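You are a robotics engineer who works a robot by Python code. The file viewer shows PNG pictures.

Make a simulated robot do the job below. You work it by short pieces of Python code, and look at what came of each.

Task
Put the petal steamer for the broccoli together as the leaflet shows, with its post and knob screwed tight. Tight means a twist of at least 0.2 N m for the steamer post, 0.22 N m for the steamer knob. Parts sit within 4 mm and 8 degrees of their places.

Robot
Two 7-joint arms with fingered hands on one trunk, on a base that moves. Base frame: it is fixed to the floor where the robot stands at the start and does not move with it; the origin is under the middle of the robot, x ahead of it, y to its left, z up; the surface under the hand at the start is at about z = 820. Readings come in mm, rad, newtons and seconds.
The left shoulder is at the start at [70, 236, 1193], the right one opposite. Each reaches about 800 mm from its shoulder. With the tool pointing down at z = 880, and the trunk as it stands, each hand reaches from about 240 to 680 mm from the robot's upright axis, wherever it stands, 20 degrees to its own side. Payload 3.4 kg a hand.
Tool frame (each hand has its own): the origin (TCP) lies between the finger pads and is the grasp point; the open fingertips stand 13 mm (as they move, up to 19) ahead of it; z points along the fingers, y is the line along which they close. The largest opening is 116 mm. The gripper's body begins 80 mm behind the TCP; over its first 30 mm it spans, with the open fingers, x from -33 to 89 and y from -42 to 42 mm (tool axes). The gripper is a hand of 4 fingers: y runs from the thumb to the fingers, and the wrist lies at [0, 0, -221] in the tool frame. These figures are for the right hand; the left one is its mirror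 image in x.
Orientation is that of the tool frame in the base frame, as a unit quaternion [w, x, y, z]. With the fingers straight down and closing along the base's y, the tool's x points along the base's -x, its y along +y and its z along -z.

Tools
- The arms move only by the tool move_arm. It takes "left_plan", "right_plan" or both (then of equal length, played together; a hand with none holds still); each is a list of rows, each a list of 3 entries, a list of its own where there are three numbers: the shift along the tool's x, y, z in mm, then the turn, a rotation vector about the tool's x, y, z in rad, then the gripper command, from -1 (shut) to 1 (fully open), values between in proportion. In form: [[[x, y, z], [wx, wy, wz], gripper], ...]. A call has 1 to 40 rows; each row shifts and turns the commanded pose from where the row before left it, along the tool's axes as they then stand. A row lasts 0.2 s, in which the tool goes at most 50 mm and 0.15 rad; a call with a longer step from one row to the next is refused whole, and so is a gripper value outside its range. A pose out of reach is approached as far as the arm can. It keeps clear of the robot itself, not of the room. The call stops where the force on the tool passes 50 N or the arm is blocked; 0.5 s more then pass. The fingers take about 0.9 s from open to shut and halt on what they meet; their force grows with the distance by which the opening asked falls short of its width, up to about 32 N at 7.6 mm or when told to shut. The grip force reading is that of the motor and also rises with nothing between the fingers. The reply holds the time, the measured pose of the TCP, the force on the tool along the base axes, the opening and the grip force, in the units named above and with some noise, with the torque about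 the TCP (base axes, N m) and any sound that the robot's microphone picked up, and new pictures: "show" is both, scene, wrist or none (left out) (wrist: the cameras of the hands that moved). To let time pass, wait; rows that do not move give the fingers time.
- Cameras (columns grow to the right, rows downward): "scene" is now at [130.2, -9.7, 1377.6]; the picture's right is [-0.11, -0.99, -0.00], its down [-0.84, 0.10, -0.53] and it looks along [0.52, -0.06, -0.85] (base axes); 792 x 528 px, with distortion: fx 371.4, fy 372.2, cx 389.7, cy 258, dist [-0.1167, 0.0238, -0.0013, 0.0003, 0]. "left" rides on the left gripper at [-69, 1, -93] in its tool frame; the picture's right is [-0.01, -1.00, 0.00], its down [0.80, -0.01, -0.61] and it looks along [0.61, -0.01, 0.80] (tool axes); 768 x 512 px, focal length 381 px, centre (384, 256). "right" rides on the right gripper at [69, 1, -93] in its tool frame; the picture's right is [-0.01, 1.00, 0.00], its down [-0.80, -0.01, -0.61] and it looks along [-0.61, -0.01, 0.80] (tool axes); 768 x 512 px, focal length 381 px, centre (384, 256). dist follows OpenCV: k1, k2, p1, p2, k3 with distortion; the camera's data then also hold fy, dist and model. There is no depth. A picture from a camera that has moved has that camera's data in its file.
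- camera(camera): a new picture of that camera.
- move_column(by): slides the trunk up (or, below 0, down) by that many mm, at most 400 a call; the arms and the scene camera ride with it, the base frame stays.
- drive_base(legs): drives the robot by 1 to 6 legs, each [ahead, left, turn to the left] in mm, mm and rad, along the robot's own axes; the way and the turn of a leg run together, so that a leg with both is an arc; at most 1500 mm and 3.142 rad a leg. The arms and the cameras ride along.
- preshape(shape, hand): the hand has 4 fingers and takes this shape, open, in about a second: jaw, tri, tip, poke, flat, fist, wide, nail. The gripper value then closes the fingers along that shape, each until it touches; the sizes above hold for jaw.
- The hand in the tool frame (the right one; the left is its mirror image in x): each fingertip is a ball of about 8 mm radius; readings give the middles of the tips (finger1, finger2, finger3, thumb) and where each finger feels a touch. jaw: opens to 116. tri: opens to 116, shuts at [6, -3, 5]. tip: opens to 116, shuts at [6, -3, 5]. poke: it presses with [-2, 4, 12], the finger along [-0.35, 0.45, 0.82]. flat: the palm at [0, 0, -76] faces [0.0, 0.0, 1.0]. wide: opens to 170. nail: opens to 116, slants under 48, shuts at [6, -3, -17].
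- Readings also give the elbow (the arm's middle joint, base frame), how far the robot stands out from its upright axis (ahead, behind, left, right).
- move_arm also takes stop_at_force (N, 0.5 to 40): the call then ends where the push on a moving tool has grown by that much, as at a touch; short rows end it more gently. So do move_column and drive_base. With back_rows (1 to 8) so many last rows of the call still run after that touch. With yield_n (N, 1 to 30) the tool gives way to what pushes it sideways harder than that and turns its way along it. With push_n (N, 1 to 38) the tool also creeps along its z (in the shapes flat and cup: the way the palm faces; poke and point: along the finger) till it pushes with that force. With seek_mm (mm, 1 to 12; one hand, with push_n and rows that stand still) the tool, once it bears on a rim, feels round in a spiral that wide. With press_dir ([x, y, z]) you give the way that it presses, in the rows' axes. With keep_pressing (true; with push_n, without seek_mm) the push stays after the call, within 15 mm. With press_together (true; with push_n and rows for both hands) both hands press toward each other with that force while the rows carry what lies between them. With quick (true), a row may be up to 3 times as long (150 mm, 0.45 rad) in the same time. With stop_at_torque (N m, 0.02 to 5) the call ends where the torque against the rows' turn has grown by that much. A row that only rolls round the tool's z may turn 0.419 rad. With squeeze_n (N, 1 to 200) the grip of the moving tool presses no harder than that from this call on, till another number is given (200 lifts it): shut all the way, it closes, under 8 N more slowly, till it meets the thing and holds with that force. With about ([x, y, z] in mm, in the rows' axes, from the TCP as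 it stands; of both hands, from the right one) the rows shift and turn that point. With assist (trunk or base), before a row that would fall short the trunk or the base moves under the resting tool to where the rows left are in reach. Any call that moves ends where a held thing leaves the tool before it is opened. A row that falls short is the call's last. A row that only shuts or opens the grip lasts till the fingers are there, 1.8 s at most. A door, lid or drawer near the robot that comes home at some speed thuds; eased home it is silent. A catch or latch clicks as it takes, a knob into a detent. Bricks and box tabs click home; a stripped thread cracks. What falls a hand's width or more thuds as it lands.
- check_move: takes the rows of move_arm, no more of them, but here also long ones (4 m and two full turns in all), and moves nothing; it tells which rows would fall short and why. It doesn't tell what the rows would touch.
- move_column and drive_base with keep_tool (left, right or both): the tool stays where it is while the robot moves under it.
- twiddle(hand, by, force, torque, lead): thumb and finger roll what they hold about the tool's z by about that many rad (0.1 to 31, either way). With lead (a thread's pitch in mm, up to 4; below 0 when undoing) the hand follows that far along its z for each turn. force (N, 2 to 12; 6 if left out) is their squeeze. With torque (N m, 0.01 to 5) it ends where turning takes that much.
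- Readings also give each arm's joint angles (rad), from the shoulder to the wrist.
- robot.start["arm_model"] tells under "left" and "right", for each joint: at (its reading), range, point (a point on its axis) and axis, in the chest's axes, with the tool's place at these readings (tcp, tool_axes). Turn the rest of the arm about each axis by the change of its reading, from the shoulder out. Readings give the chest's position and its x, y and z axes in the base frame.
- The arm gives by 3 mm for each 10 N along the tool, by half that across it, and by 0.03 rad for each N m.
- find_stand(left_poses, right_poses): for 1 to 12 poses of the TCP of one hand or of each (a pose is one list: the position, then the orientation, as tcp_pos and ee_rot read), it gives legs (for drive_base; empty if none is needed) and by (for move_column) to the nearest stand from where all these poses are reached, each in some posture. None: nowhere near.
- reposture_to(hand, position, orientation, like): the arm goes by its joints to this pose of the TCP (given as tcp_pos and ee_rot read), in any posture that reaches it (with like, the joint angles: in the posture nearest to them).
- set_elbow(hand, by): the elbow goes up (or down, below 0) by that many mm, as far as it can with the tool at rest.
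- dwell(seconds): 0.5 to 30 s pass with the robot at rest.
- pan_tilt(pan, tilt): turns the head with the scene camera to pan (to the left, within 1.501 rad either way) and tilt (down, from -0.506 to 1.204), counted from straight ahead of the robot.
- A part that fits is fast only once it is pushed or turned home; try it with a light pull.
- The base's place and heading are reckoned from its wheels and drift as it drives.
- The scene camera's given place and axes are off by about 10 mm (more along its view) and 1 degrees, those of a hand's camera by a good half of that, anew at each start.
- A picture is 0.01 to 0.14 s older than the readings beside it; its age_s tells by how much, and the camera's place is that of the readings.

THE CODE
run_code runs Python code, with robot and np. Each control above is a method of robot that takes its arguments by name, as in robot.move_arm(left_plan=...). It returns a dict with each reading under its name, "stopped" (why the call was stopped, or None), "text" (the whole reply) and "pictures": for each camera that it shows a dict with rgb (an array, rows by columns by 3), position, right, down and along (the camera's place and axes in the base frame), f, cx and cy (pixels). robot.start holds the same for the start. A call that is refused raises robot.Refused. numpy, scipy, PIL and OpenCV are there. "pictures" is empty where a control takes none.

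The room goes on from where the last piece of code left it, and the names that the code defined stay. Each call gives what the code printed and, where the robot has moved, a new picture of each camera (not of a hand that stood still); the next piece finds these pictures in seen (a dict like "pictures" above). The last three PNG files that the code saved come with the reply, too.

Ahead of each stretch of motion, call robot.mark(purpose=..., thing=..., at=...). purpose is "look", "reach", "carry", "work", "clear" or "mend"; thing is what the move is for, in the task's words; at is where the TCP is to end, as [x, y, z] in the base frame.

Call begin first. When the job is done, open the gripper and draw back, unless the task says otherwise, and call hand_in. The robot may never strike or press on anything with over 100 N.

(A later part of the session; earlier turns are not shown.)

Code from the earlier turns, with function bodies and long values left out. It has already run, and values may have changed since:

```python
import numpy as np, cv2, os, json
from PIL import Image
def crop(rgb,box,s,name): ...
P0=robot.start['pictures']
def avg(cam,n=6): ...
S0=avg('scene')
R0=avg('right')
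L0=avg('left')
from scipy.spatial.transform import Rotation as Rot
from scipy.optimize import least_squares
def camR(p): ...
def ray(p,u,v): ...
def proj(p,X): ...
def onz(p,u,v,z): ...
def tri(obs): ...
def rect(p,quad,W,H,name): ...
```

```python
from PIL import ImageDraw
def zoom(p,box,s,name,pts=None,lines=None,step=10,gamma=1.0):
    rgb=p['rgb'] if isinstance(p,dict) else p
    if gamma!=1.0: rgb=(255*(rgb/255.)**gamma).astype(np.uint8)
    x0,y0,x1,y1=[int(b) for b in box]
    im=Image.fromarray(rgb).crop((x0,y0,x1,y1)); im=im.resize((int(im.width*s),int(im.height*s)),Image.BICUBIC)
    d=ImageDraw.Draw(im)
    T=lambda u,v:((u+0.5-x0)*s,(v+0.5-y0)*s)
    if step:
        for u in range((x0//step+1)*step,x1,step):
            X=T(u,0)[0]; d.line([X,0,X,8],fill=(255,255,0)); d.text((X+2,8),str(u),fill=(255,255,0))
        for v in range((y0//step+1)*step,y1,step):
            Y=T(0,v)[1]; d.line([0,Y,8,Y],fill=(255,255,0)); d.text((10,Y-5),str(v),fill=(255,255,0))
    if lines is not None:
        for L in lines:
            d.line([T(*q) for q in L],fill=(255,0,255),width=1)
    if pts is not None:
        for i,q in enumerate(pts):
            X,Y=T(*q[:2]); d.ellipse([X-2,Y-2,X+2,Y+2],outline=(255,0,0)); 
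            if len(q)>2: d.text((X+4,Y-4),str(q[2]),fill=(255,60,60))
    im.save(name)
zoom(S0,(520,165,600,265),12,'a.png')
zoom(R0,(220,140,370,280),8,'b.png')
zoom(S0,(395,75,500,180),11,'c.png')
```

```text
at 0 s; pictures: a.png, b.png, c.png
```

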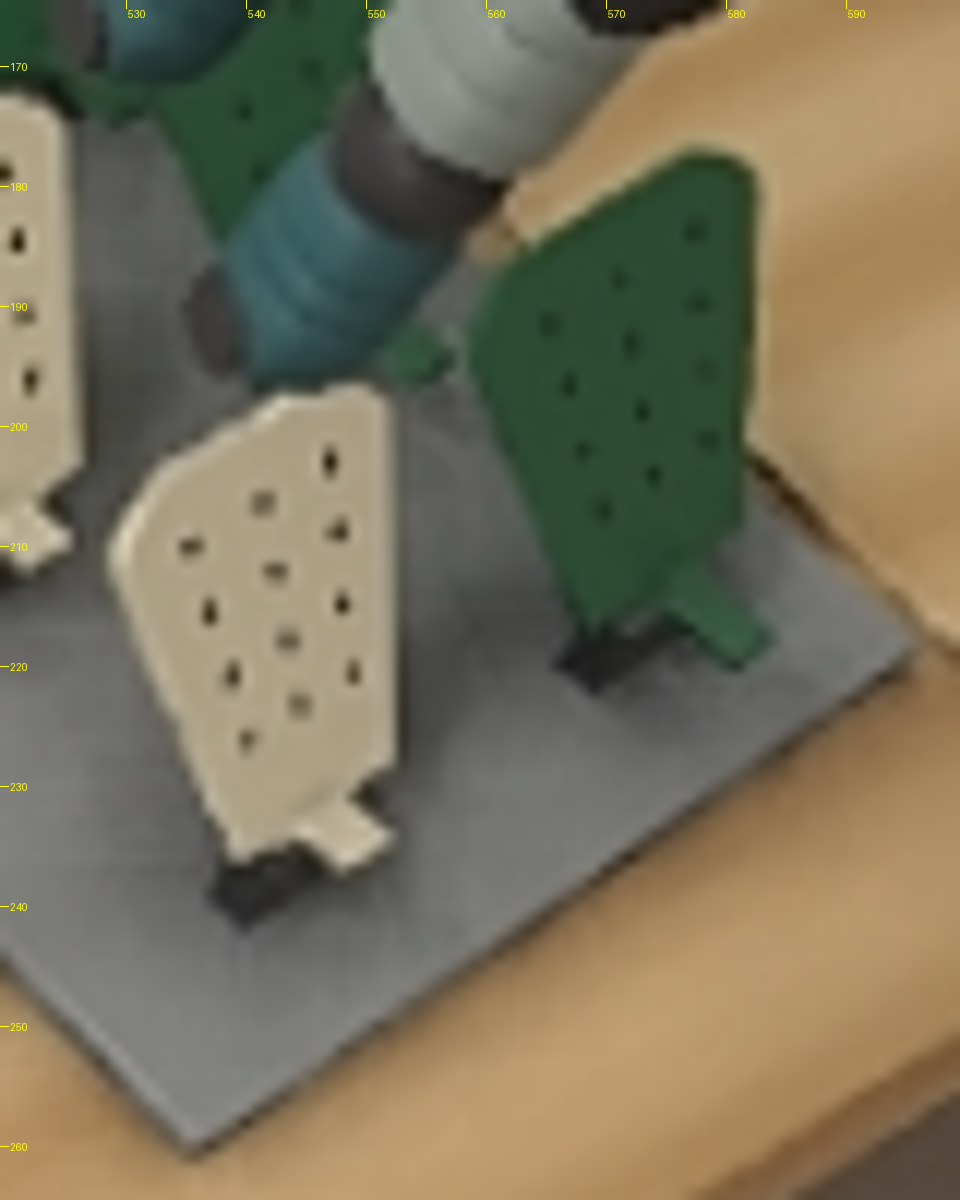

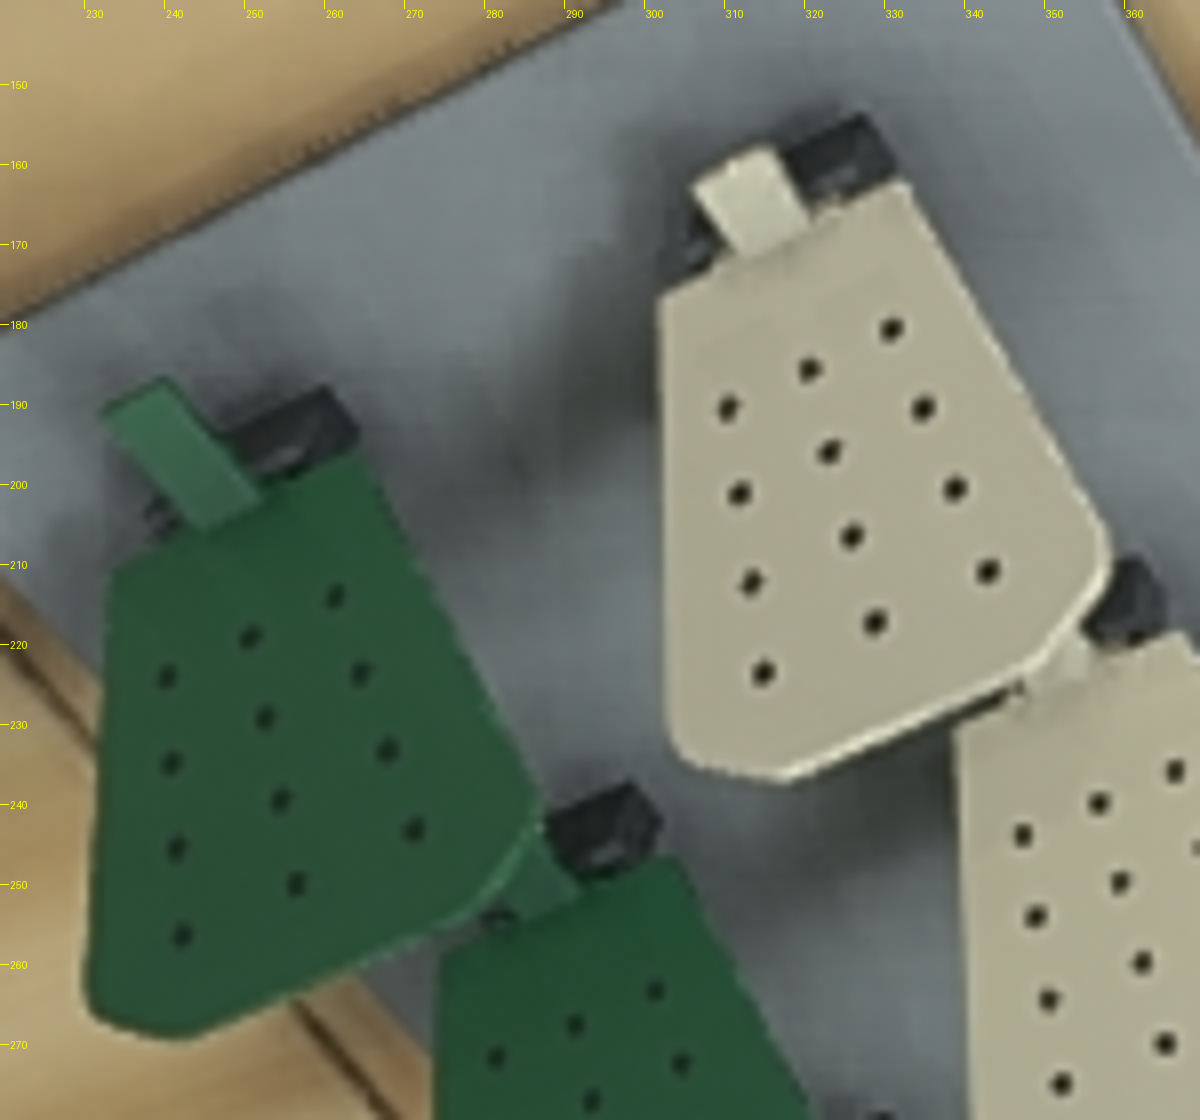

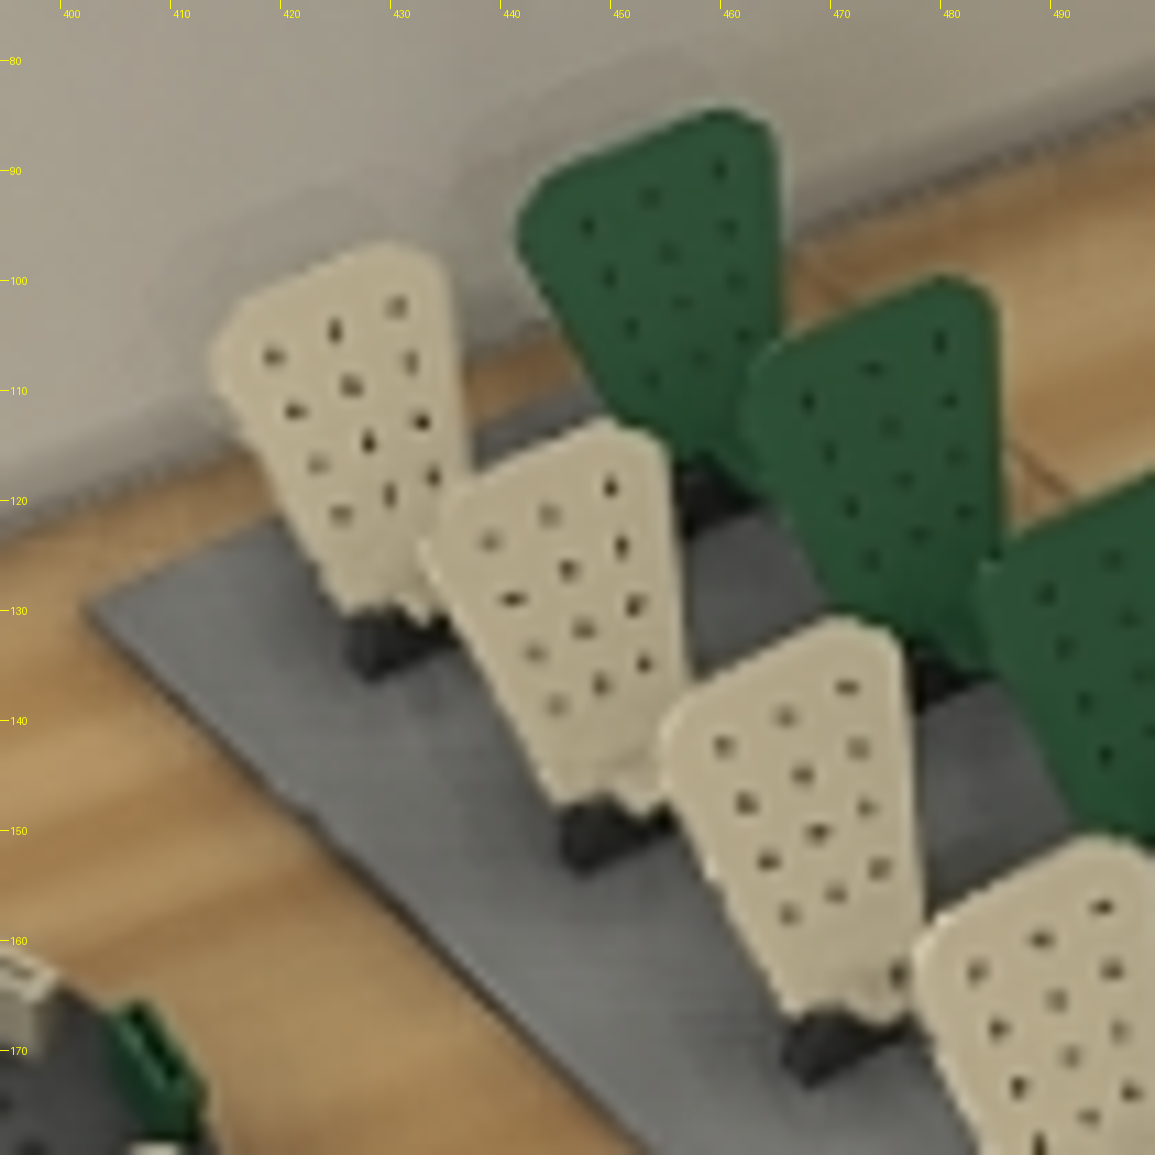

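```python
def Z(box,s,pts): return [(box[0]+x/s-0.5,box[1]+y/s-0.5) for x,y in pts]
def gray(p): 
    return cv2.cvtColor(p['rgb'],cv2.COLOR_RGB2GRAY).astype(np.float32)
def refine_dot(g,u,v,r=2.2,it=4):
    for _ in range(it):
        R=int(np.ceil(r+1)); x0=int(round(u));y0=int(round(v))
        if x0-R<0 or y0-R<0 or x0+R>=g.shape[1] or y0+R>=g.shape[0]: return u,v,0
        ys,xs=np.mgrid[y0-R:y0+R+1,x0-R:x0+R+1]; w=g[ys,xs]; dd=np.hypot(xs-u,ys-v)
        ring=(dd>r-0.3)&(dd<r+1.0); bg=np.median(w[ring])
        W=np.clip(bg-w,0,None)*(dd<=r); W=np.clip(W-0.1*W.max(),0,None)
        if W.sum()<=0: return u,v,0
        u=(W*xs).sum()/W.sum(); v=(W*ys).sum()/W.sum()
    return u,v,W.max()/max(bg,1)
gS,gR,gL=gray(S0),gray(R0),gray(L0)
sC=Z((520,165),12,[(330,461),(263,502),(190,545),(337,530),(276,571),(209,611),(342,604),(288,640),(232,676),(354,672),(299,705),(247,740)])
rC=Z((220,140),8,[(764,672),(875,622),(988,571),(752,581),(852,536),(955,488),(739,493),(829,451),(924,408),(728,408),(810,369),(891,328)])
sG=Z((520,165),12,[(695,232),(619,278),(548,325),(700,302),(631,345),(569,384),(705,368),(642,411),(583,451),(709,440),(654,474),(603,511)])
rG=Z((220,140),8,[(182,935),(297,884),(414,830),(177,848),(281,800),(387,750),(171,762),(265,718),(361,672),(167,676),(250,637),(335,596)])
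for s,r in ((sC,rC),(sG,rG)):
    for a,b in zip(s,r):
        a=refine_dot(gS,*a)[:2]; b=refine_dot(gR,*b)[:2]
        print(*tri([(S0,*a),(R0,*b)]))
    print()
print('rack corners',tri([(S0,535.6,260.5),(R0,345.5,114.5)]),tri([(S0,595.5,219),(R0,203.5,189.5)]),tri([(S0,402,130),(R0,485.5,368.5)]))
zoom(S0,(280,195,500,385),5.5,'a.png')
zoom(L0,(360,70,710,310),4,'b.png',step=20)
zoom(R0,(460,0,768,220),4,'c.png',step=20)
```

```text
[ 513.15 -331.68  887.19] [0.46, 0.46]
[ 505.13 -317.65  889.22] [0.44, 0.44]
[ 498.74 -304.38  888.8 ] [0.36, 0.36]
[ 505.39 -332.97  880.34] [0.75, 0.75]
[ 499.03 -320.71  880.39] [0.53, 0.53]
[ 493.06 -308.36  880.26] [0.52, 0.52]
[ 499.02 -334.83  870.95] [0.91, 0.91]
[ 492.9  -323.64  871.66] [0.62, 0.62]
[ 486.5  -312.09  873.25] [0.54, 0.54]
[ 491.1  -336.25  864.4 ] [0.78, 0.78]
[ 486.42 -326.13  864.04] [0.85, 0.85]
[ 481.45 -316.26  863.59] [0.68, 0.68]

[ 554.94 -410.1   882.92] [1.3, 1.3]
[ 547.34 -394.42  882.08] [0.99, 0.99]
[ 536.77 -377.03  885.49] [0.9, 0.9]
[ 547.34 -411.36  874.67] [1.29, 1.29]
[ 539.61 -396.33  875.4 ] [1.31, 1.31]
[ 529.82 -380.33  878.93] [1.16, 1.16]
[ 538.2  -411.42  869.13] [1.38, 1.38]
[ 532.55 -398.73  867.6 ] [1.41, 1.41]
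[ 524.85 -385.09  868.89] [1.03, 1.03]
[ 530.72 -412.57  860.79] [1.48, 1.48]
[ 525.05 -400.86  860.51] [1.41, 1.41]
[ 517.7  -388.13  862.96] [1.3, 1.3]

rack corners (array([ 430.66, -301.3 ,  833.63]), [0.92, 0.92]) (array([ 506.96, -452.98,  831.68]), [2.26, 2.26]) (array([ 807.43, -115.85,  828.64]), [3.46, 3.46])
at 0 s; pictures: a.png, b.png, c.png
```

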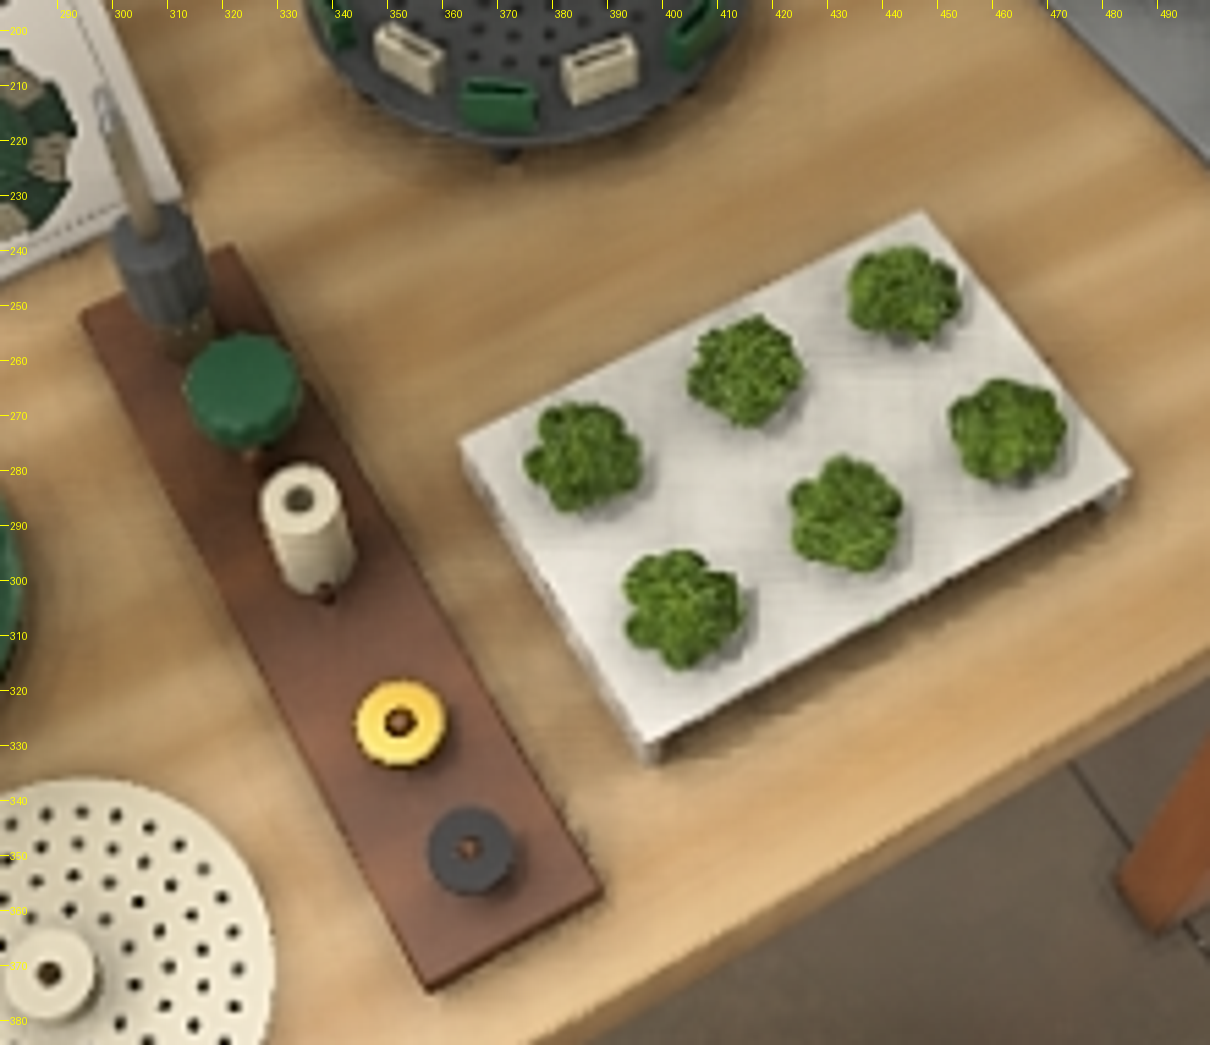

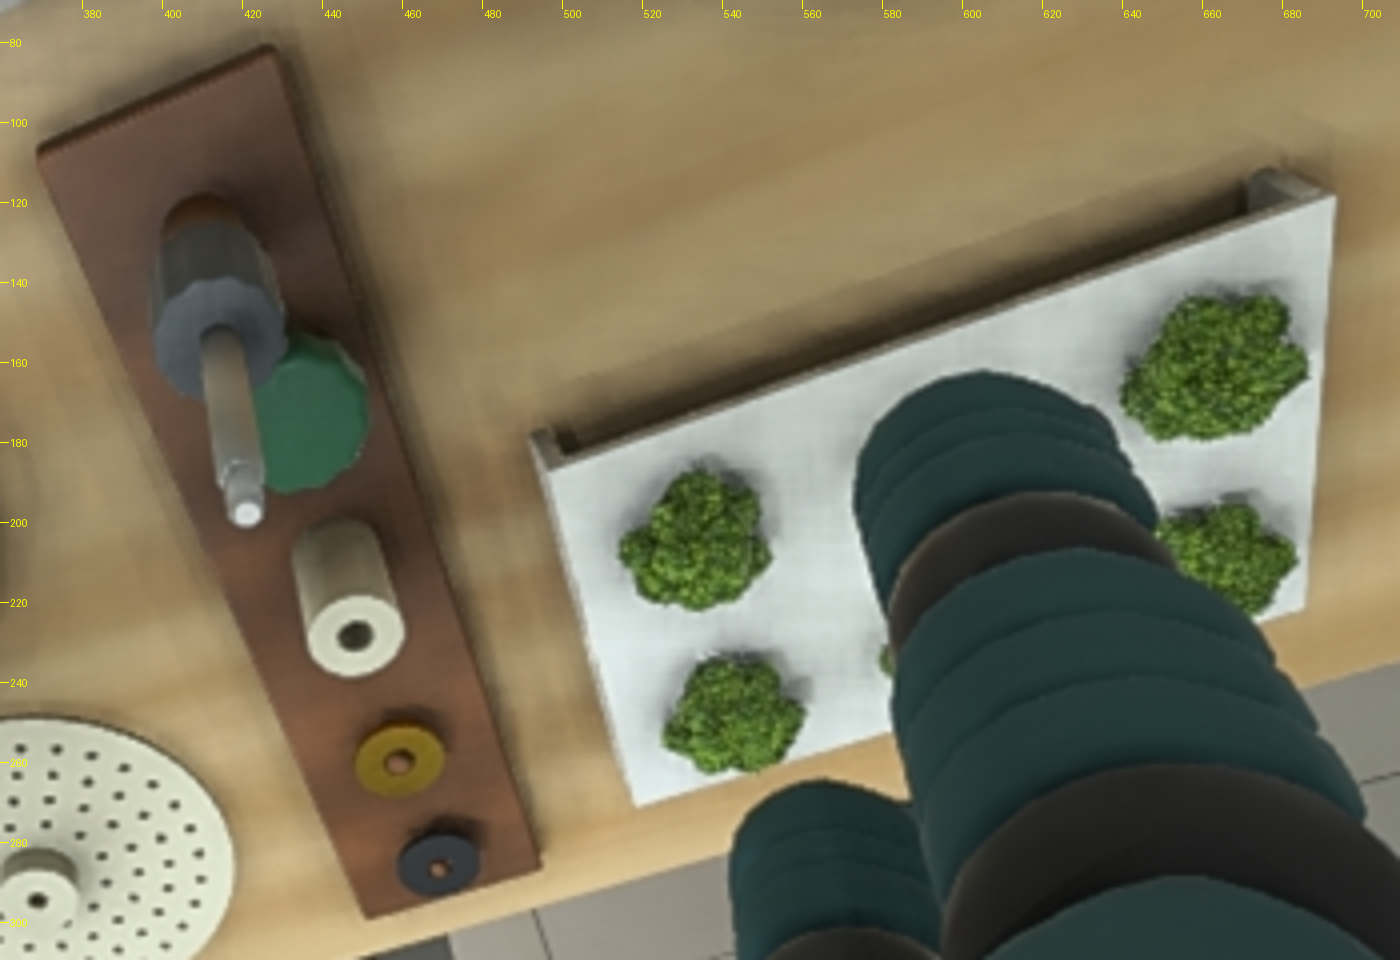

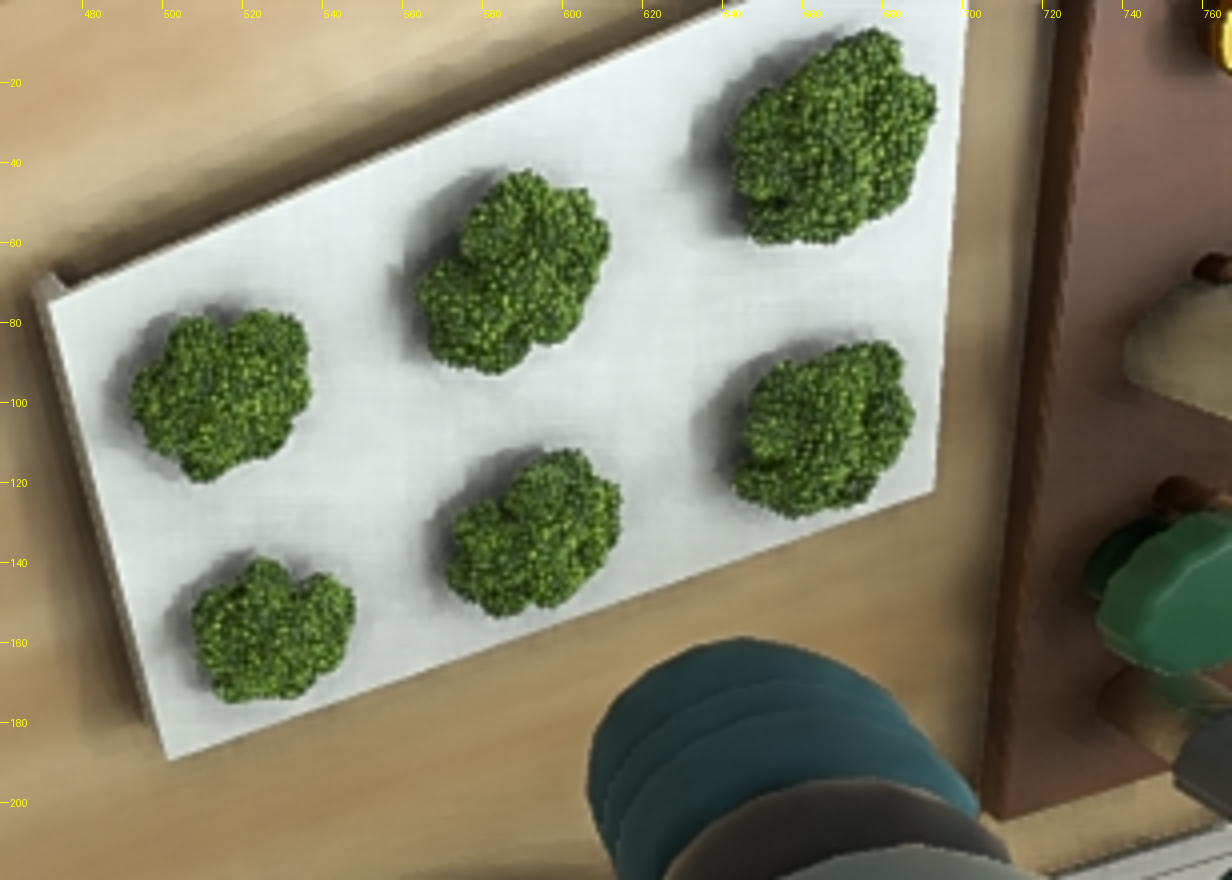

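```python
zs=lambda x,y:Z((280,195),5.5,[(x,y)])[0]
zl=lambda x,y:Z((360,70),4,[(x,y)])[0]
zr=lambda x,y:Z((460,0),4,[(x,y)])[0]
zb=lambda x,y:Z((325,140),12,[(x,y)])[0]
zrb=lambda x,y:Z((490,200),6,[(x,y)])[0]
zlb=lambda x,y:Z((210,0),2.8,[(x,y)])[0]
C={}
C['pFL']={'S':zs(460,443),'L':zl(551,469),'R':zr(934,490)}
C['pFR']={'S':zs(921,210),'L':zl(1336,197),'R':zr(168,759)}
C['pNR']={'S':zs(1132,471),'L':zl(1305,607),'R':zr(51,301)}
C['pNL']={'S':zs(648,741),'L':zl(637,806)}
C['wFL']={'S':zs(80,316),'L':zl(38,156)}
C['wFR']={'S':zs(232,244),'L':zl(275,52),'R':zr(1002,818)}
C['wNR']={'S':zs(603,888),'L':zl(542,865)}
C['wNL']={'S':zs(428,990),'L':zl(367,918)}
C['spacer']={'S':zs(299,498),'L':zl(354,635)}
C['yellow']={'S':zs(400,722),'L':zl(399,760)}
C['dark']={'S':zs(470,850),'L':zl(438,865)}
C['dischub']={'S':zs(49,972),'L':zl(37,901)}
C['posttip']={'S':zs(100,92),'L':zl(246,513)}
C['knob']={'S':zs(243,385),'L':zl(300,414)}
C['trayhub']={'S':(979/4-0.5,70+940/4-0.5),'L':zlb(228,587)}
C['rk1']={'S':(535.6,260.5),'R':(345.5,114.5)}
C['rk2']={'S':(595.5,219),'R':(203.5,189.5)}
C['rk3']={'S':(402,130),'R':(485.5,368.5)}
C['sockC_a']={'S':zb(765,775),'R':zrb(585,312),'L':zlb(1127,100)}
C['sockG_a']={'S':zb(985,700),'R':zrb(372,367),'L':zlb(1287,35)}
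C['sockG_b']={'S':zb(548,850),'L':zlb(985,140)}
C['sockC_b']={'S':zb(355,750),'L':zlb(902,42)}
C['sockC_c']={'S':zb(1003,528),'R':zrb(272,517)}
C['sockG_c']={'S':zb(1012,372),'R':zrb(198,652)}
C['sockC_d']={'S':zb(833,268),'R':zrb(293,741)}
C['sockG_d']={'S':zb(655,186),'R':zrb(398,815)}
for i,(a,b) in enumerate(zip(sC,rC)): C['c%d'%i]={'S':refine_dot(gS,*a)[:2],'R':refine_dot(gR,*b)[:2]}
for i,(a,b) in enumerate(zip(sG,rG)): C['g%d'%i]={'S':refine_dot(gS,*a)[:2],'R':refine_dot(gR,*b)[:2]}
sC6=Z((395,75),11,[(397,306),(335,331),(274,356),(411,361),(351,386),(295,411),(422,421),(368,442),(319,464)])
rC6=Z((190,100),3.5,[(909,1084),(944,1073),(980,1064),(903,1054),(934,1044),(968,1035),(897,1025),(926,1017),(955,1007)])
for i,(a,b) in enumerate(zip(sC6,rC6)): C['f%d'%i]={'S':refine_dot(gS,*a)[:2],'R':refine_dot(gR,*b)[:2]}
def adj(p,x):
    q=dict(p); R=camR(p); U,_,Vt=np.linalg.svd(R); R=U@Vt
    R2=Rot.from_rotvec(x[3:6]).as_matrix().T@R
    q['position']=np.array(p['position'])+R.T@x[:3]; q['right'],q['down'],q['along']=R2; return q
cams0={'S':S0,'L':L0,'R':R0}; names=list(C)
X0=np.array([tri([(cams0[c],*uv) for c,uv in C[n].items()])[0] for n in names])
def res(x):
    cs={c:adj(cams0[c],x[6*i:6*i+6]) for i,c in enumerate('SLR')}; X=x[18:].reshape(-1,3); r=[]
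    for n,Xi in zip(names,X):
        for c,uv in C[n].items(): r+=list((proj(cs[c],Xi)[0]-uv)/0.4)
    sg=np.array([5,5,8,.01,.01,.01]+[3,3,4,.006,.006,.006]*2)
    r+=list(x[:18]/sg)
    for grp in (['pFL','pFR','pNR','pNL'],['wFL','wFR','wNR','wNL'],['rk1','rk2','rk3']):
        z=np.array([X[names.index(n)][2] for n in grp]); r+=list((z-z.mean())/0.2)
    return np.array(r)
sol=least_squares(res,np.r_[np.zeros(18),X0.ravel()],loss='soft_l1')
np.set_printoptions(precision=4); print(sol.x[:18].reshape(3,6)); np.set_printoptions(precision=2)
csA={c:adj(cams0[c],sol.x[6*i:6*i+6]) for i,c in enumerate('SLR')}
XA=dict(zip(names,sol.x[18:].reshape(-1,3)))
for n in names: print(n,XA[n],[np.round(proj(csA[c],XA[n])[0]-uv,1).tolist() for c,uv in C[n].items()])
```

```text
[[ 0.0932 -2.093  -3.2139 -0.0048 -0.0116  0.0099]
 [-0.1791  1.7585 -2.8589  0.0016 -0.0052  0.0062]
 [-0.1039 -1.8699 14.1486  0.0024  0.0055 -0.0068]]
pFL [438.42   6.25 836.9 ] [[0.6, -1.2], [-0.1, 0.2], [0.1, 0.1]]
pFR [ 503.62 -150.45  837.  ] [[0.8, -0.1], [-0.2, -0.1], [-0.0, 0.0]]
pNR [ 399.96 -193.69  836.98] [[0.2, 0.4], [-0.1, 0.1], [-0.0, 0.2]]
pNL [333.87 -37.12 836.99] [[-0.0, 0.2], [0.0, -0.1]]
wFL [507.39 128.59 822.23] [[0.1, -0.0], [-0.0, 0.0]]
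wFR [528.92  77.82 822.26] [[0.0, 0.3], [-0.1, 0.0], [-0.1, 0.1]]
wNR [298.16 -20.   822.23] [[-0.0, 0.0], [0.0, 0.0]]
wNL [275.62  30.77 822.21] [[-0.0, -0.1], [0.0, 0.1]]
spacer [408.73  54.08 864.02] [[-0.1, 0.0], [0.0, -0.0]]
yellow [348.87  31.77 835.56] [[0.1, -0.0], [-0.1, 0.0]]
dark [309.37  15.36 834.84] [[-0.0, 0.0], [0.0, -0.0]]
dischub [289.63 133.45 829.35] [[-0.1, 0.0], [0.1, -0.0]]
posttip [490.45  91.67 953.75] [[0.3, -0.1], [-0.1, 0.0]]
knob [458.16  69.6  848.33] [[1.1, -0.1], [-0.2, 0.0]]
trayhub [409.07 210.45 829.16] [[-0.5, 0.0], [0.2, -0.1]]
rk1 [ 438.05 -301.44  815.46] [[-0.2, 0.2], [-0.1, 0.1]]
rk2 [ 514.53 -454.15  815.45] [[0.1, 0.1], [0.0, 0.0]]
rk3 [ 817.39 -110.96  815.43] [[0.2, -0.3], [0.1, -0.1]]
sockC_a [568.13 -50.36 851.98] [[-0.1, 1.0], [1.6, -0.5], [0.5, -0.3]]
sockG_a [582.07 -85.72 850.93] [[-0.4, -0.0], [-0.3, 0.2], [-0.1, 0.1]]
sockG_b [558.85 -15.57 853.06] [[-0.4, 0.2], [0.1, -0.0]]
sockC_b [580.88  12.09 854.93] [[-0.3, 0.2], [0.1, -0.0]]
sockC_c [618.13 -94.56 850.31] [[-0.0, -0.2], [-0.0, -0.1]]
sockG_c [ 653.02 -101.12  850.92] [[-0.0, -0.7], [0.0, -0.2]]
sockC_d [680.83 -74.92 849.26] [[-0.0, -0.0], [0.0, -0.0]]
sockG_d [703.58 -47.17 849.56] [[0.0, 0.2], [-0.0, 0.1]]
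c0 [ 517.07 -329.36  878.11] [[-0.0, -0.1], [-0.0, -0.1]]
c1 [ 509.49 -315.69  879.52] [[-0.0, -0.1], [-0.0, -0.0]]
c2 [ 503.54 -302.69  878.44] [[-0.0, -0.0], [-0.0, -0.0]]
c3 [ 509.76 -330.98  870.4 ] [[0.0, 0.0], [0.0, 0.0]]
c4 [ 503.85 -318.95  869.95] [[-0.0, -0.1], [-0.0, -0.0]]
c5 [ 498.19 -306.83  869.24] [[-0.0, -0.0], [-0.0, -0.0]]
c6 [ 503.92 -333.17  860.03] [[0.0, 0.1], [0.0, 0.0]]
c7 [ 498.15 -322.12  860.4 ] [[-0.1, -0.1], [-0.0, -0.1]]
c8 [ 491.99 -310.72  861.62] [[-0.1, -0.1], [-0.0, -0.1]]
c9 [ 496.54 -334.84  852.71] [[-0.1, -0.1], [-0.0, -0.1]]
c10 [ 492.02 -324.9   851.9 ] [[0.0, 0.0], [0.0, 0.0]]
c11 [ 487.29 -315.1   851.12] [[-0.0, -0.1], [-0.0, -0.0]]
g0 [ 554.4  -404.09  878.69] [[0.0, 0.1], [0.0, 0.1]]
g1 [ 548.08 -389.47  876.62] [[-0.0, -0.0], [-0.0, -0.0]]
g2 [ 538.47 -372.98  878.98] [[-0.0, -0.0], [-0.0, -0.0]]
g3 [ 548.12 -406.18  869.11] [[0.0, 0.0], [0.0, 0.0]]
g4 [ 541.29 -392.08  868.7 ] [[0.0, 0.1], [0.0, 0.1]]
g5 [ 532.22 -376.75  871.46] [[0.0, 0.1], [0.0, 0.0]]
g6 [ 540.16 -407.1   862.17] [[-0.0, -0.0], [-0.0, -0.0]]
g7 [ 535.24 -395.16  859.63] [[0.0, 0.1], [0.0, 0.0]]
g8 [ 528.15 -381.95  860.41] [[-0.1, -0.1], [-0.0, -0.1]]
g9 [ 533.91 -409.2   852.2 ] [[-0.0, -0.0], [-0.0, -0.0]]
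g10 [ 528.71 -397.97  851.27] [[-0.0, -0.0], [-0.0, -0.0]]
g11 [ 521.71 -385.59  853.29] [[-0.0, -0.0], [-0.0, -0.0]]
f0 [ 824.4  -174.22  878.2 ] [[0.0, -0.0], [0.0, -0.0]]
f1 [ 818.87 -160.71  877.46] [[-0.0, 0.0], [-0.0, 0.0]]
f2 [ 813.07 -147.32  876.79] [[-0.0, 0.1], [-0.0, 0.0]]
f3 [ 818.07 -176.35  869.03] [[-0.0, 0.1], [-0.0, 0.1]]
f4 [ 814.3  -163.79  867.6 ] [[-0.0, 0.0], [-0.0, 0.0]]
f5 [ 808.19 -151.33  867.36] [[-0.0, 0.0], [-0.0, 0.0]]
f6 [ 812.16 -178.21  859.68] [[0.0, -0.1], [0.0, -0.0]]
f7 [ 807.5  -166.66  859.07] [[0.0, -0.0], [0.0, -0.0]]
f8 [ 802.38 -155.46  858.56] [[-0.0, 0.0], [-0.0, 0.0]]
at 0 s; pictures: none, as the robot has not moved
```

```python
robot.mark(purpose="look",thing="leaflet and the wall behind the steamer",at=[394.7,-267.2,1094.3])
r=robot.pan_tilt(pan=0.45,tilt=0.72)
S1=avg('scene',4); print({a:b for a,b in S1.items() if a!='rgb'})
zoom(S1,(0,0,792,528),1.8,'a.png',step=50)
```

```text
{'position': array([ 139.7,   40.8, 1402.8]), 'right': array([ 0.44, -0.9 , -0.  ]), 'down': array([-0.6 , -0.29, -0.75]), 'along': array([ 0.67,  0.33, -0.66]), 'f': 371.4, 'cx': 389.7, 'cy': 258.0, 'fy': 372.2, 'dist': array([-0.12,  0.02, -0.  ,  0.  ,  0.  ]), 'model': 'radial', 'age_s': 0.124}
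at 1 s; pictures: scene, a.png
```

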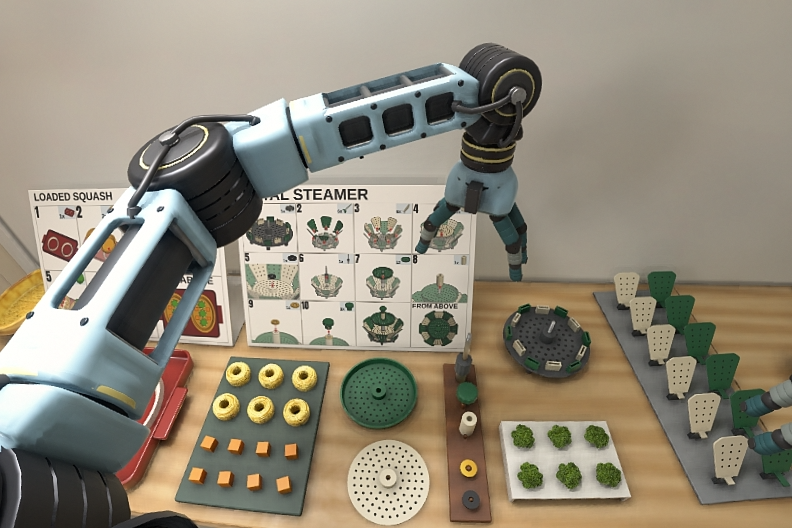

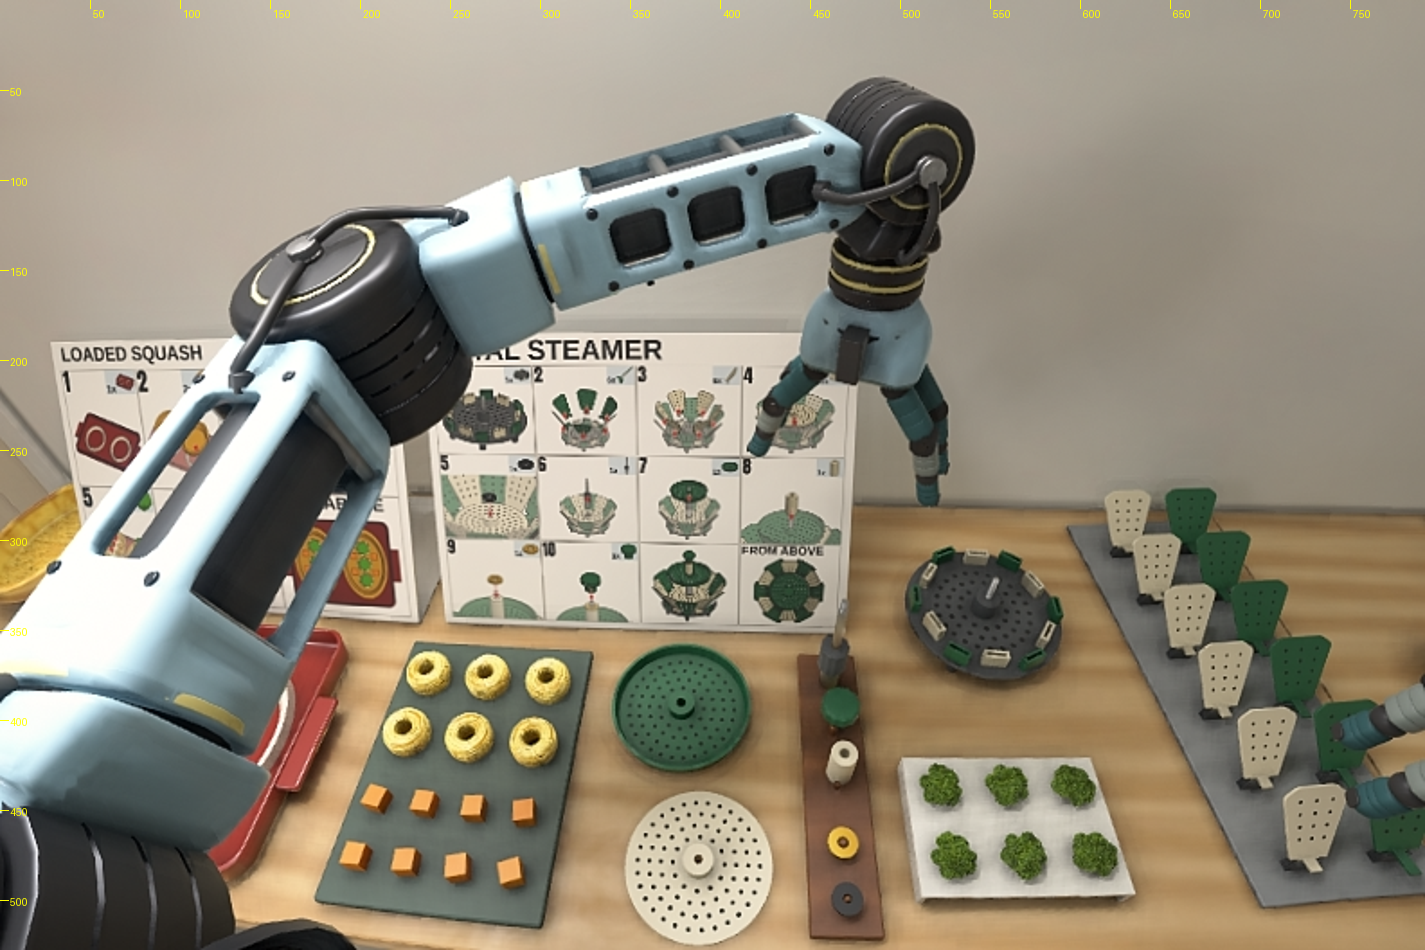

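```python
zoom(S1,(235,180,485,355),5.5,'a.png',step=0)
zoom(S1,(460,230,792,400),4,'b.png',step=20)
zoom(S0,(480,0,792,200),4.5,'c.png',step=20)
S1a=adj(S1,sol.x[:6])
for uv in [(480,281),(560,283),(700,285),(780,287)]:
    X=onz(S1a,*uv,813); print(X, X[0]*np.cos(0.4)+X[1]*np.sin(0.4))
```

```text
[748.82 122.8  813.  ] 737.5316343043553
[818.74 -45.61 813.  ] 736.3459437178037
[ 953.01 -361.72  813.  ] 736.9208200056295
[1032.05 -557.33  813.  ] 733.546594329735
at 1 s; pictures: a.png, b.png, c.png
```

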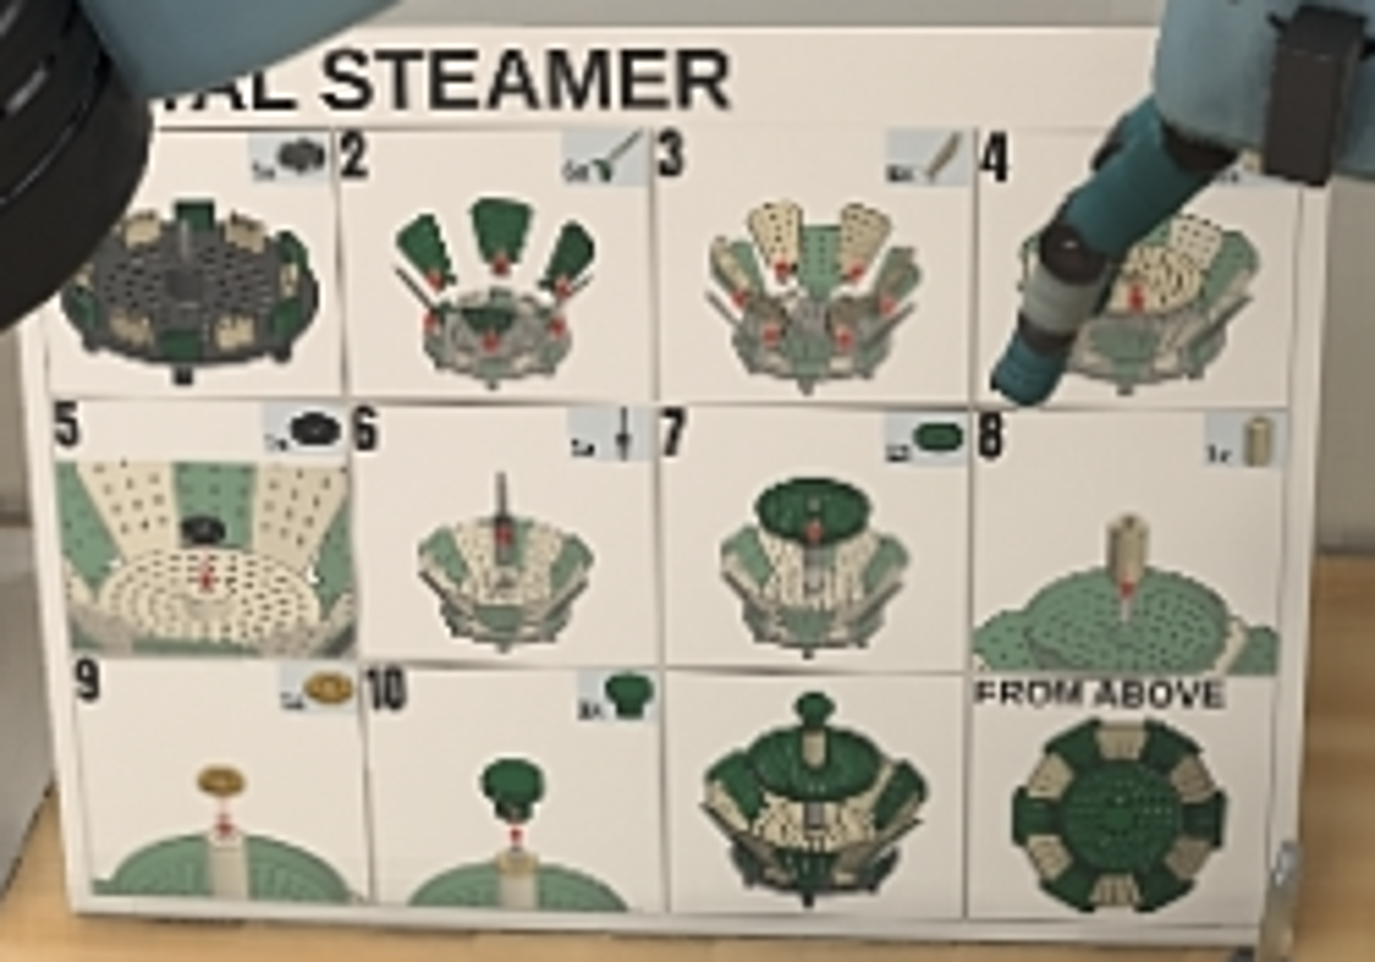

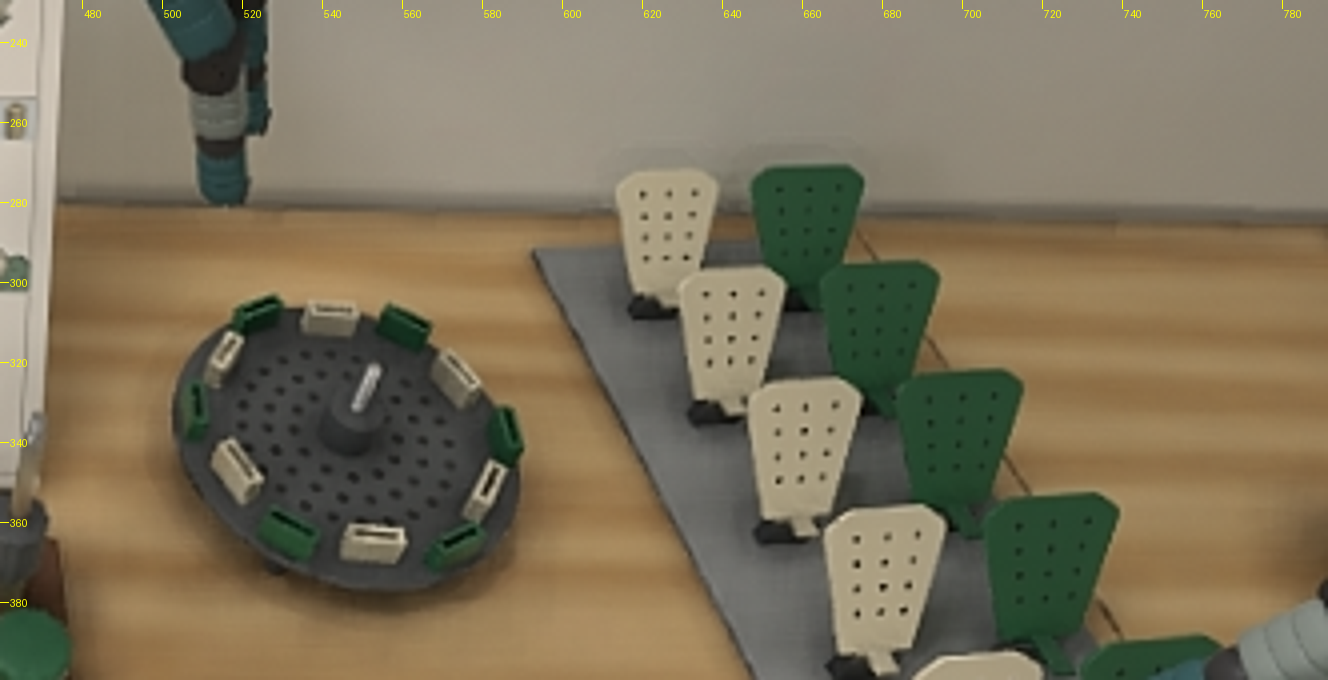

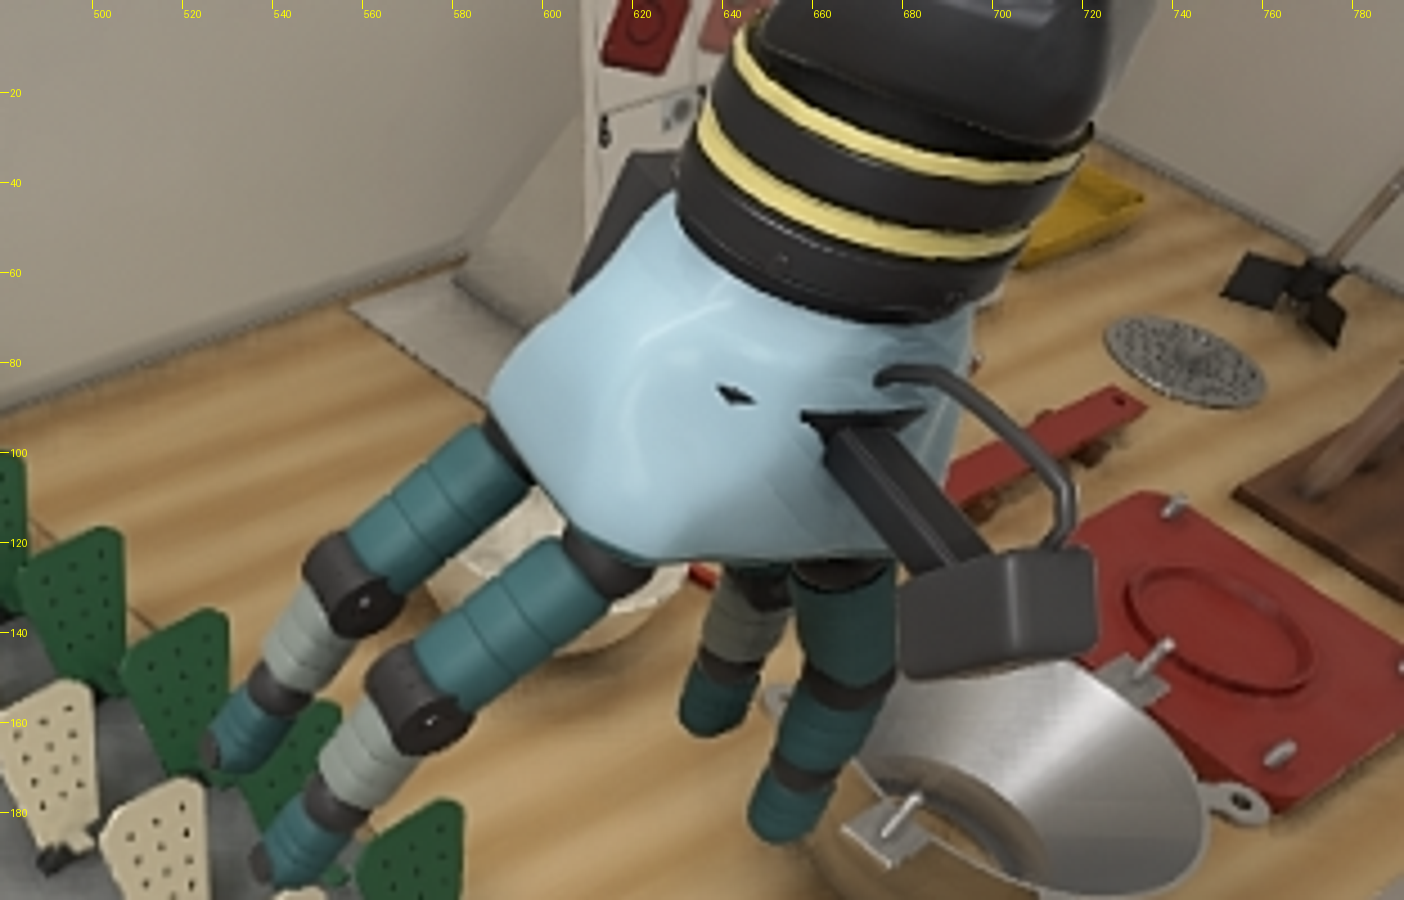

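```python
from scipy import ndimage as ndi
def dots(p,sig=1.0,thr=0.06,mask=None):
    g=np.log(gray(p)+8); L=ndi.gaussian_laplace(g,sig)*sig**2
    gs=ndi.gaussian_filter(g,sig)
    gxx=ndi.gaussian_filter(g,sig,order=(0,2)); gyy=ndi.gaussian_filter(g,sig,order=(2,0)); gxy=ndi.gaussian_filter(g,sig,order=(1,1))
    tr=gxx+gyy; mn=(tr-np.sqrt((gxx-gyy)**2+4*gxy**2))*sig**2
    m=(ndi.maximum_filter(L,size=int(2*round(sig*1.5)+1))==L)&(mn>thr)
    if mask is not None: m&=mask
    ys,xs=np.nonzero(m); G=gray(p)
    return np.array([refine_dot(G,x,y,r=max(2.0,2.0*sig))[:2] for x,y in zip(xs,ys)]).reshape(-1,2)
DR=dots(R0,1.1,0.04); DS=dots(S0,0.9,0.03); DS1=dots(S1,0.9,0.03)
# petal dot model: a along blade from the lowest row, b across
def petal_dots(da,b0,db):
    return np.array([[i*da,j*(b0+i*db)] for i in range(4) for j in (-1,0,1)])
def pet_world(o,az,al,ab):
    r=np.array([np.cos(az),np.sin(az),0]); s=np.array([-np.sin(az),np.cos(az),0]); b=np.sin(al)*r+np.cos(al)*np.array([0,0,1.])
    return o+ab[:,:1]*b+ab[:,1:2]*s
def model(x):
    # x: az, cream(o3, al, da,b0,db), green(o3, al,da,b0,db), step
    az=x[0]; r=np.array([np.cos(az),np.sin(az),0]); out=[]
    for g in (x[1:8],x[8:15]):
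        for k in range(6): out.append(pet_world(g[:3]+k*x[15]*r,az,g[3],petal_dots(*g[4:7])))
    return np.concatenate(out)
x0=np.r_[0.465, 492,-324.9,851.9,0.63,11.2,11,1.3, 528.7,-398,852,0.68,11.2,13,1.5, 69.4]
views=[(csA['R'],DR,'R'),(csA['S'],DS,'S'),(S1a,DS1,'S')]
x=x0.copy()
for thr in (4,3,2,1.2):
    M=model(x); mt=[]
    for p,D,_ in views:
        uv=proj(p,M); d=np.linalg.norm(uv[:,None]-D[None],axis=2); i=np.nonzero(d.min(1)<thr)[0]; mt.append((i,D[d.argmin(1)[i]]))
    f=lambda x:np.concatenate([(proj(p,model(x)[i])-uv).ravel() for (p,_,_),(i,uv) in zip(views,mt)])
    s=least_squares(f,x,loss='soft_l1',f_scale=0.3); x=s.x; print([len(m[0]) for m in mt],np.std(s.fun))
np.set_printoptions(precision=3); print(x); xr0=x.copy()
zoom(csA['R'],(220,140,500,440),4,'a.png',pts=proj(csA['R'],model(x)),step=20)
# outlines on the blade plane
def on_plane(p,uv,o,az,al):
    r=np.array([np.cos(az),np.sin(az),0]); s=np.array([-np.sin(az),np.cos(az),0]); b=np.sin(al)*r+np.cos(al)*np.array([0,0,1.]); nn=np.cross(b,s)
    c,d=ray(p,*uv); X=c+d*((o-c)@nn)/(d@nn); return np.array([(X-o)@b,(X-o)@s])
for q in Z((220,140),8,[(658,300),(905,183),(668,730),(690,762),(785,775),(1025,662),(1100,570),(1103,528),(745,255),(810,222)]): print('C',on_plane(csA['R'],q,x[1:4],x[0],x[4]))
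for q in Z((220,140),8,[(112,572),(355,452),(84,990),(100,1020),(185,1035),(462,912),(535,825),(538,790),(205,528),(262,498)]): print('G',on_plane(csA['R'],q,x[8:11],x[0],x[11]))
def nt(X): return np.array([X[0]*np.cos(.4)+X[1]*np.sin(.4),-X[0]*np.sin(.4)+X[1]*np.cos(.4),X[2]])
for uv in [(490,362),(528,379)]: print('leg',nt(onz(csA['S'],*uv,0)))
for uv in [(130,517),(380,390),(612,240),(660,290)]: print('edge',nt(onz(csA['S'],*uv,813)))
for z in (200,300,400): print('robot base',[onz(csA['S'],*uv,z) for uv in [(315,497),(395,442),(473,480)]])
zoom(S0,(300,230,700,528),3.3,'b.png',step=20)
zoom(L0,(280,280,620,512),4,'c.png',step=20,gamma=0.7)
```

```text
[134, 141, 106] 1.0755856497083327
[134, 140, 87] 0.8498963815955378
[134, 140, 30] 0.5885222673423028
[134, 138, 1] 0.13324723183726292
[   0.467  492.564 -325.195  850.991    0.644   11.21    11.231    1.216  529.119 -398.059  850.905    0.646   11.215   13.002    1.474   68.987]
C [-18.017 -16.726]
C [-17.225  17.743]
C [ 35.15  -28.422]
C [ 40.068 -26.605]
C [ 46.474 -15.323]
C [45.732 16.304]
C [39.183 27.693]
C [34.615 29.384]
C [-18.209  -4.256]
C [-18.274   4.896]
G [-17.829 -18.592]
G [-17.641  19.759]
G [ 34.745 -33.095]
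G [ 39.401 -31.466]
G [ 45.938 -19.592]
G [45.932 21.492]
G [39.48  33.432]
G [35.476 34.804]
G [-17.5   -3.72]
G [-17.702   5.325]
leg [ 275.657 -560.972    0.   ]
leg [ 149.949 -644.56     0.   ]
edge [240.406 290.968 813.   ]
edge [230.619 -98.091 813.   ]
edge [ 245.384 -612.19   813.   ]
edge [ 122.463 -609.584  813.   ]
robot base [array([102.638, 222.105, 200.   ]), array([224.26 , -18.127, 200.   ]), array([  93.929, -224.067,  200.   ])]
robot base [array([104.977, 202.476, 300.   ]), array([216.304, -17.422, 300.   ]), array([  97.005, -205.931,  300.   ])]
robot base [array([107.316, 182.846, 400.   ]), array([208.349, -16.718, 400.   ]), array([ 100.081, -187.795,  400.   ])]
at 1 s; pictures: a.png, b.png, c.png
```

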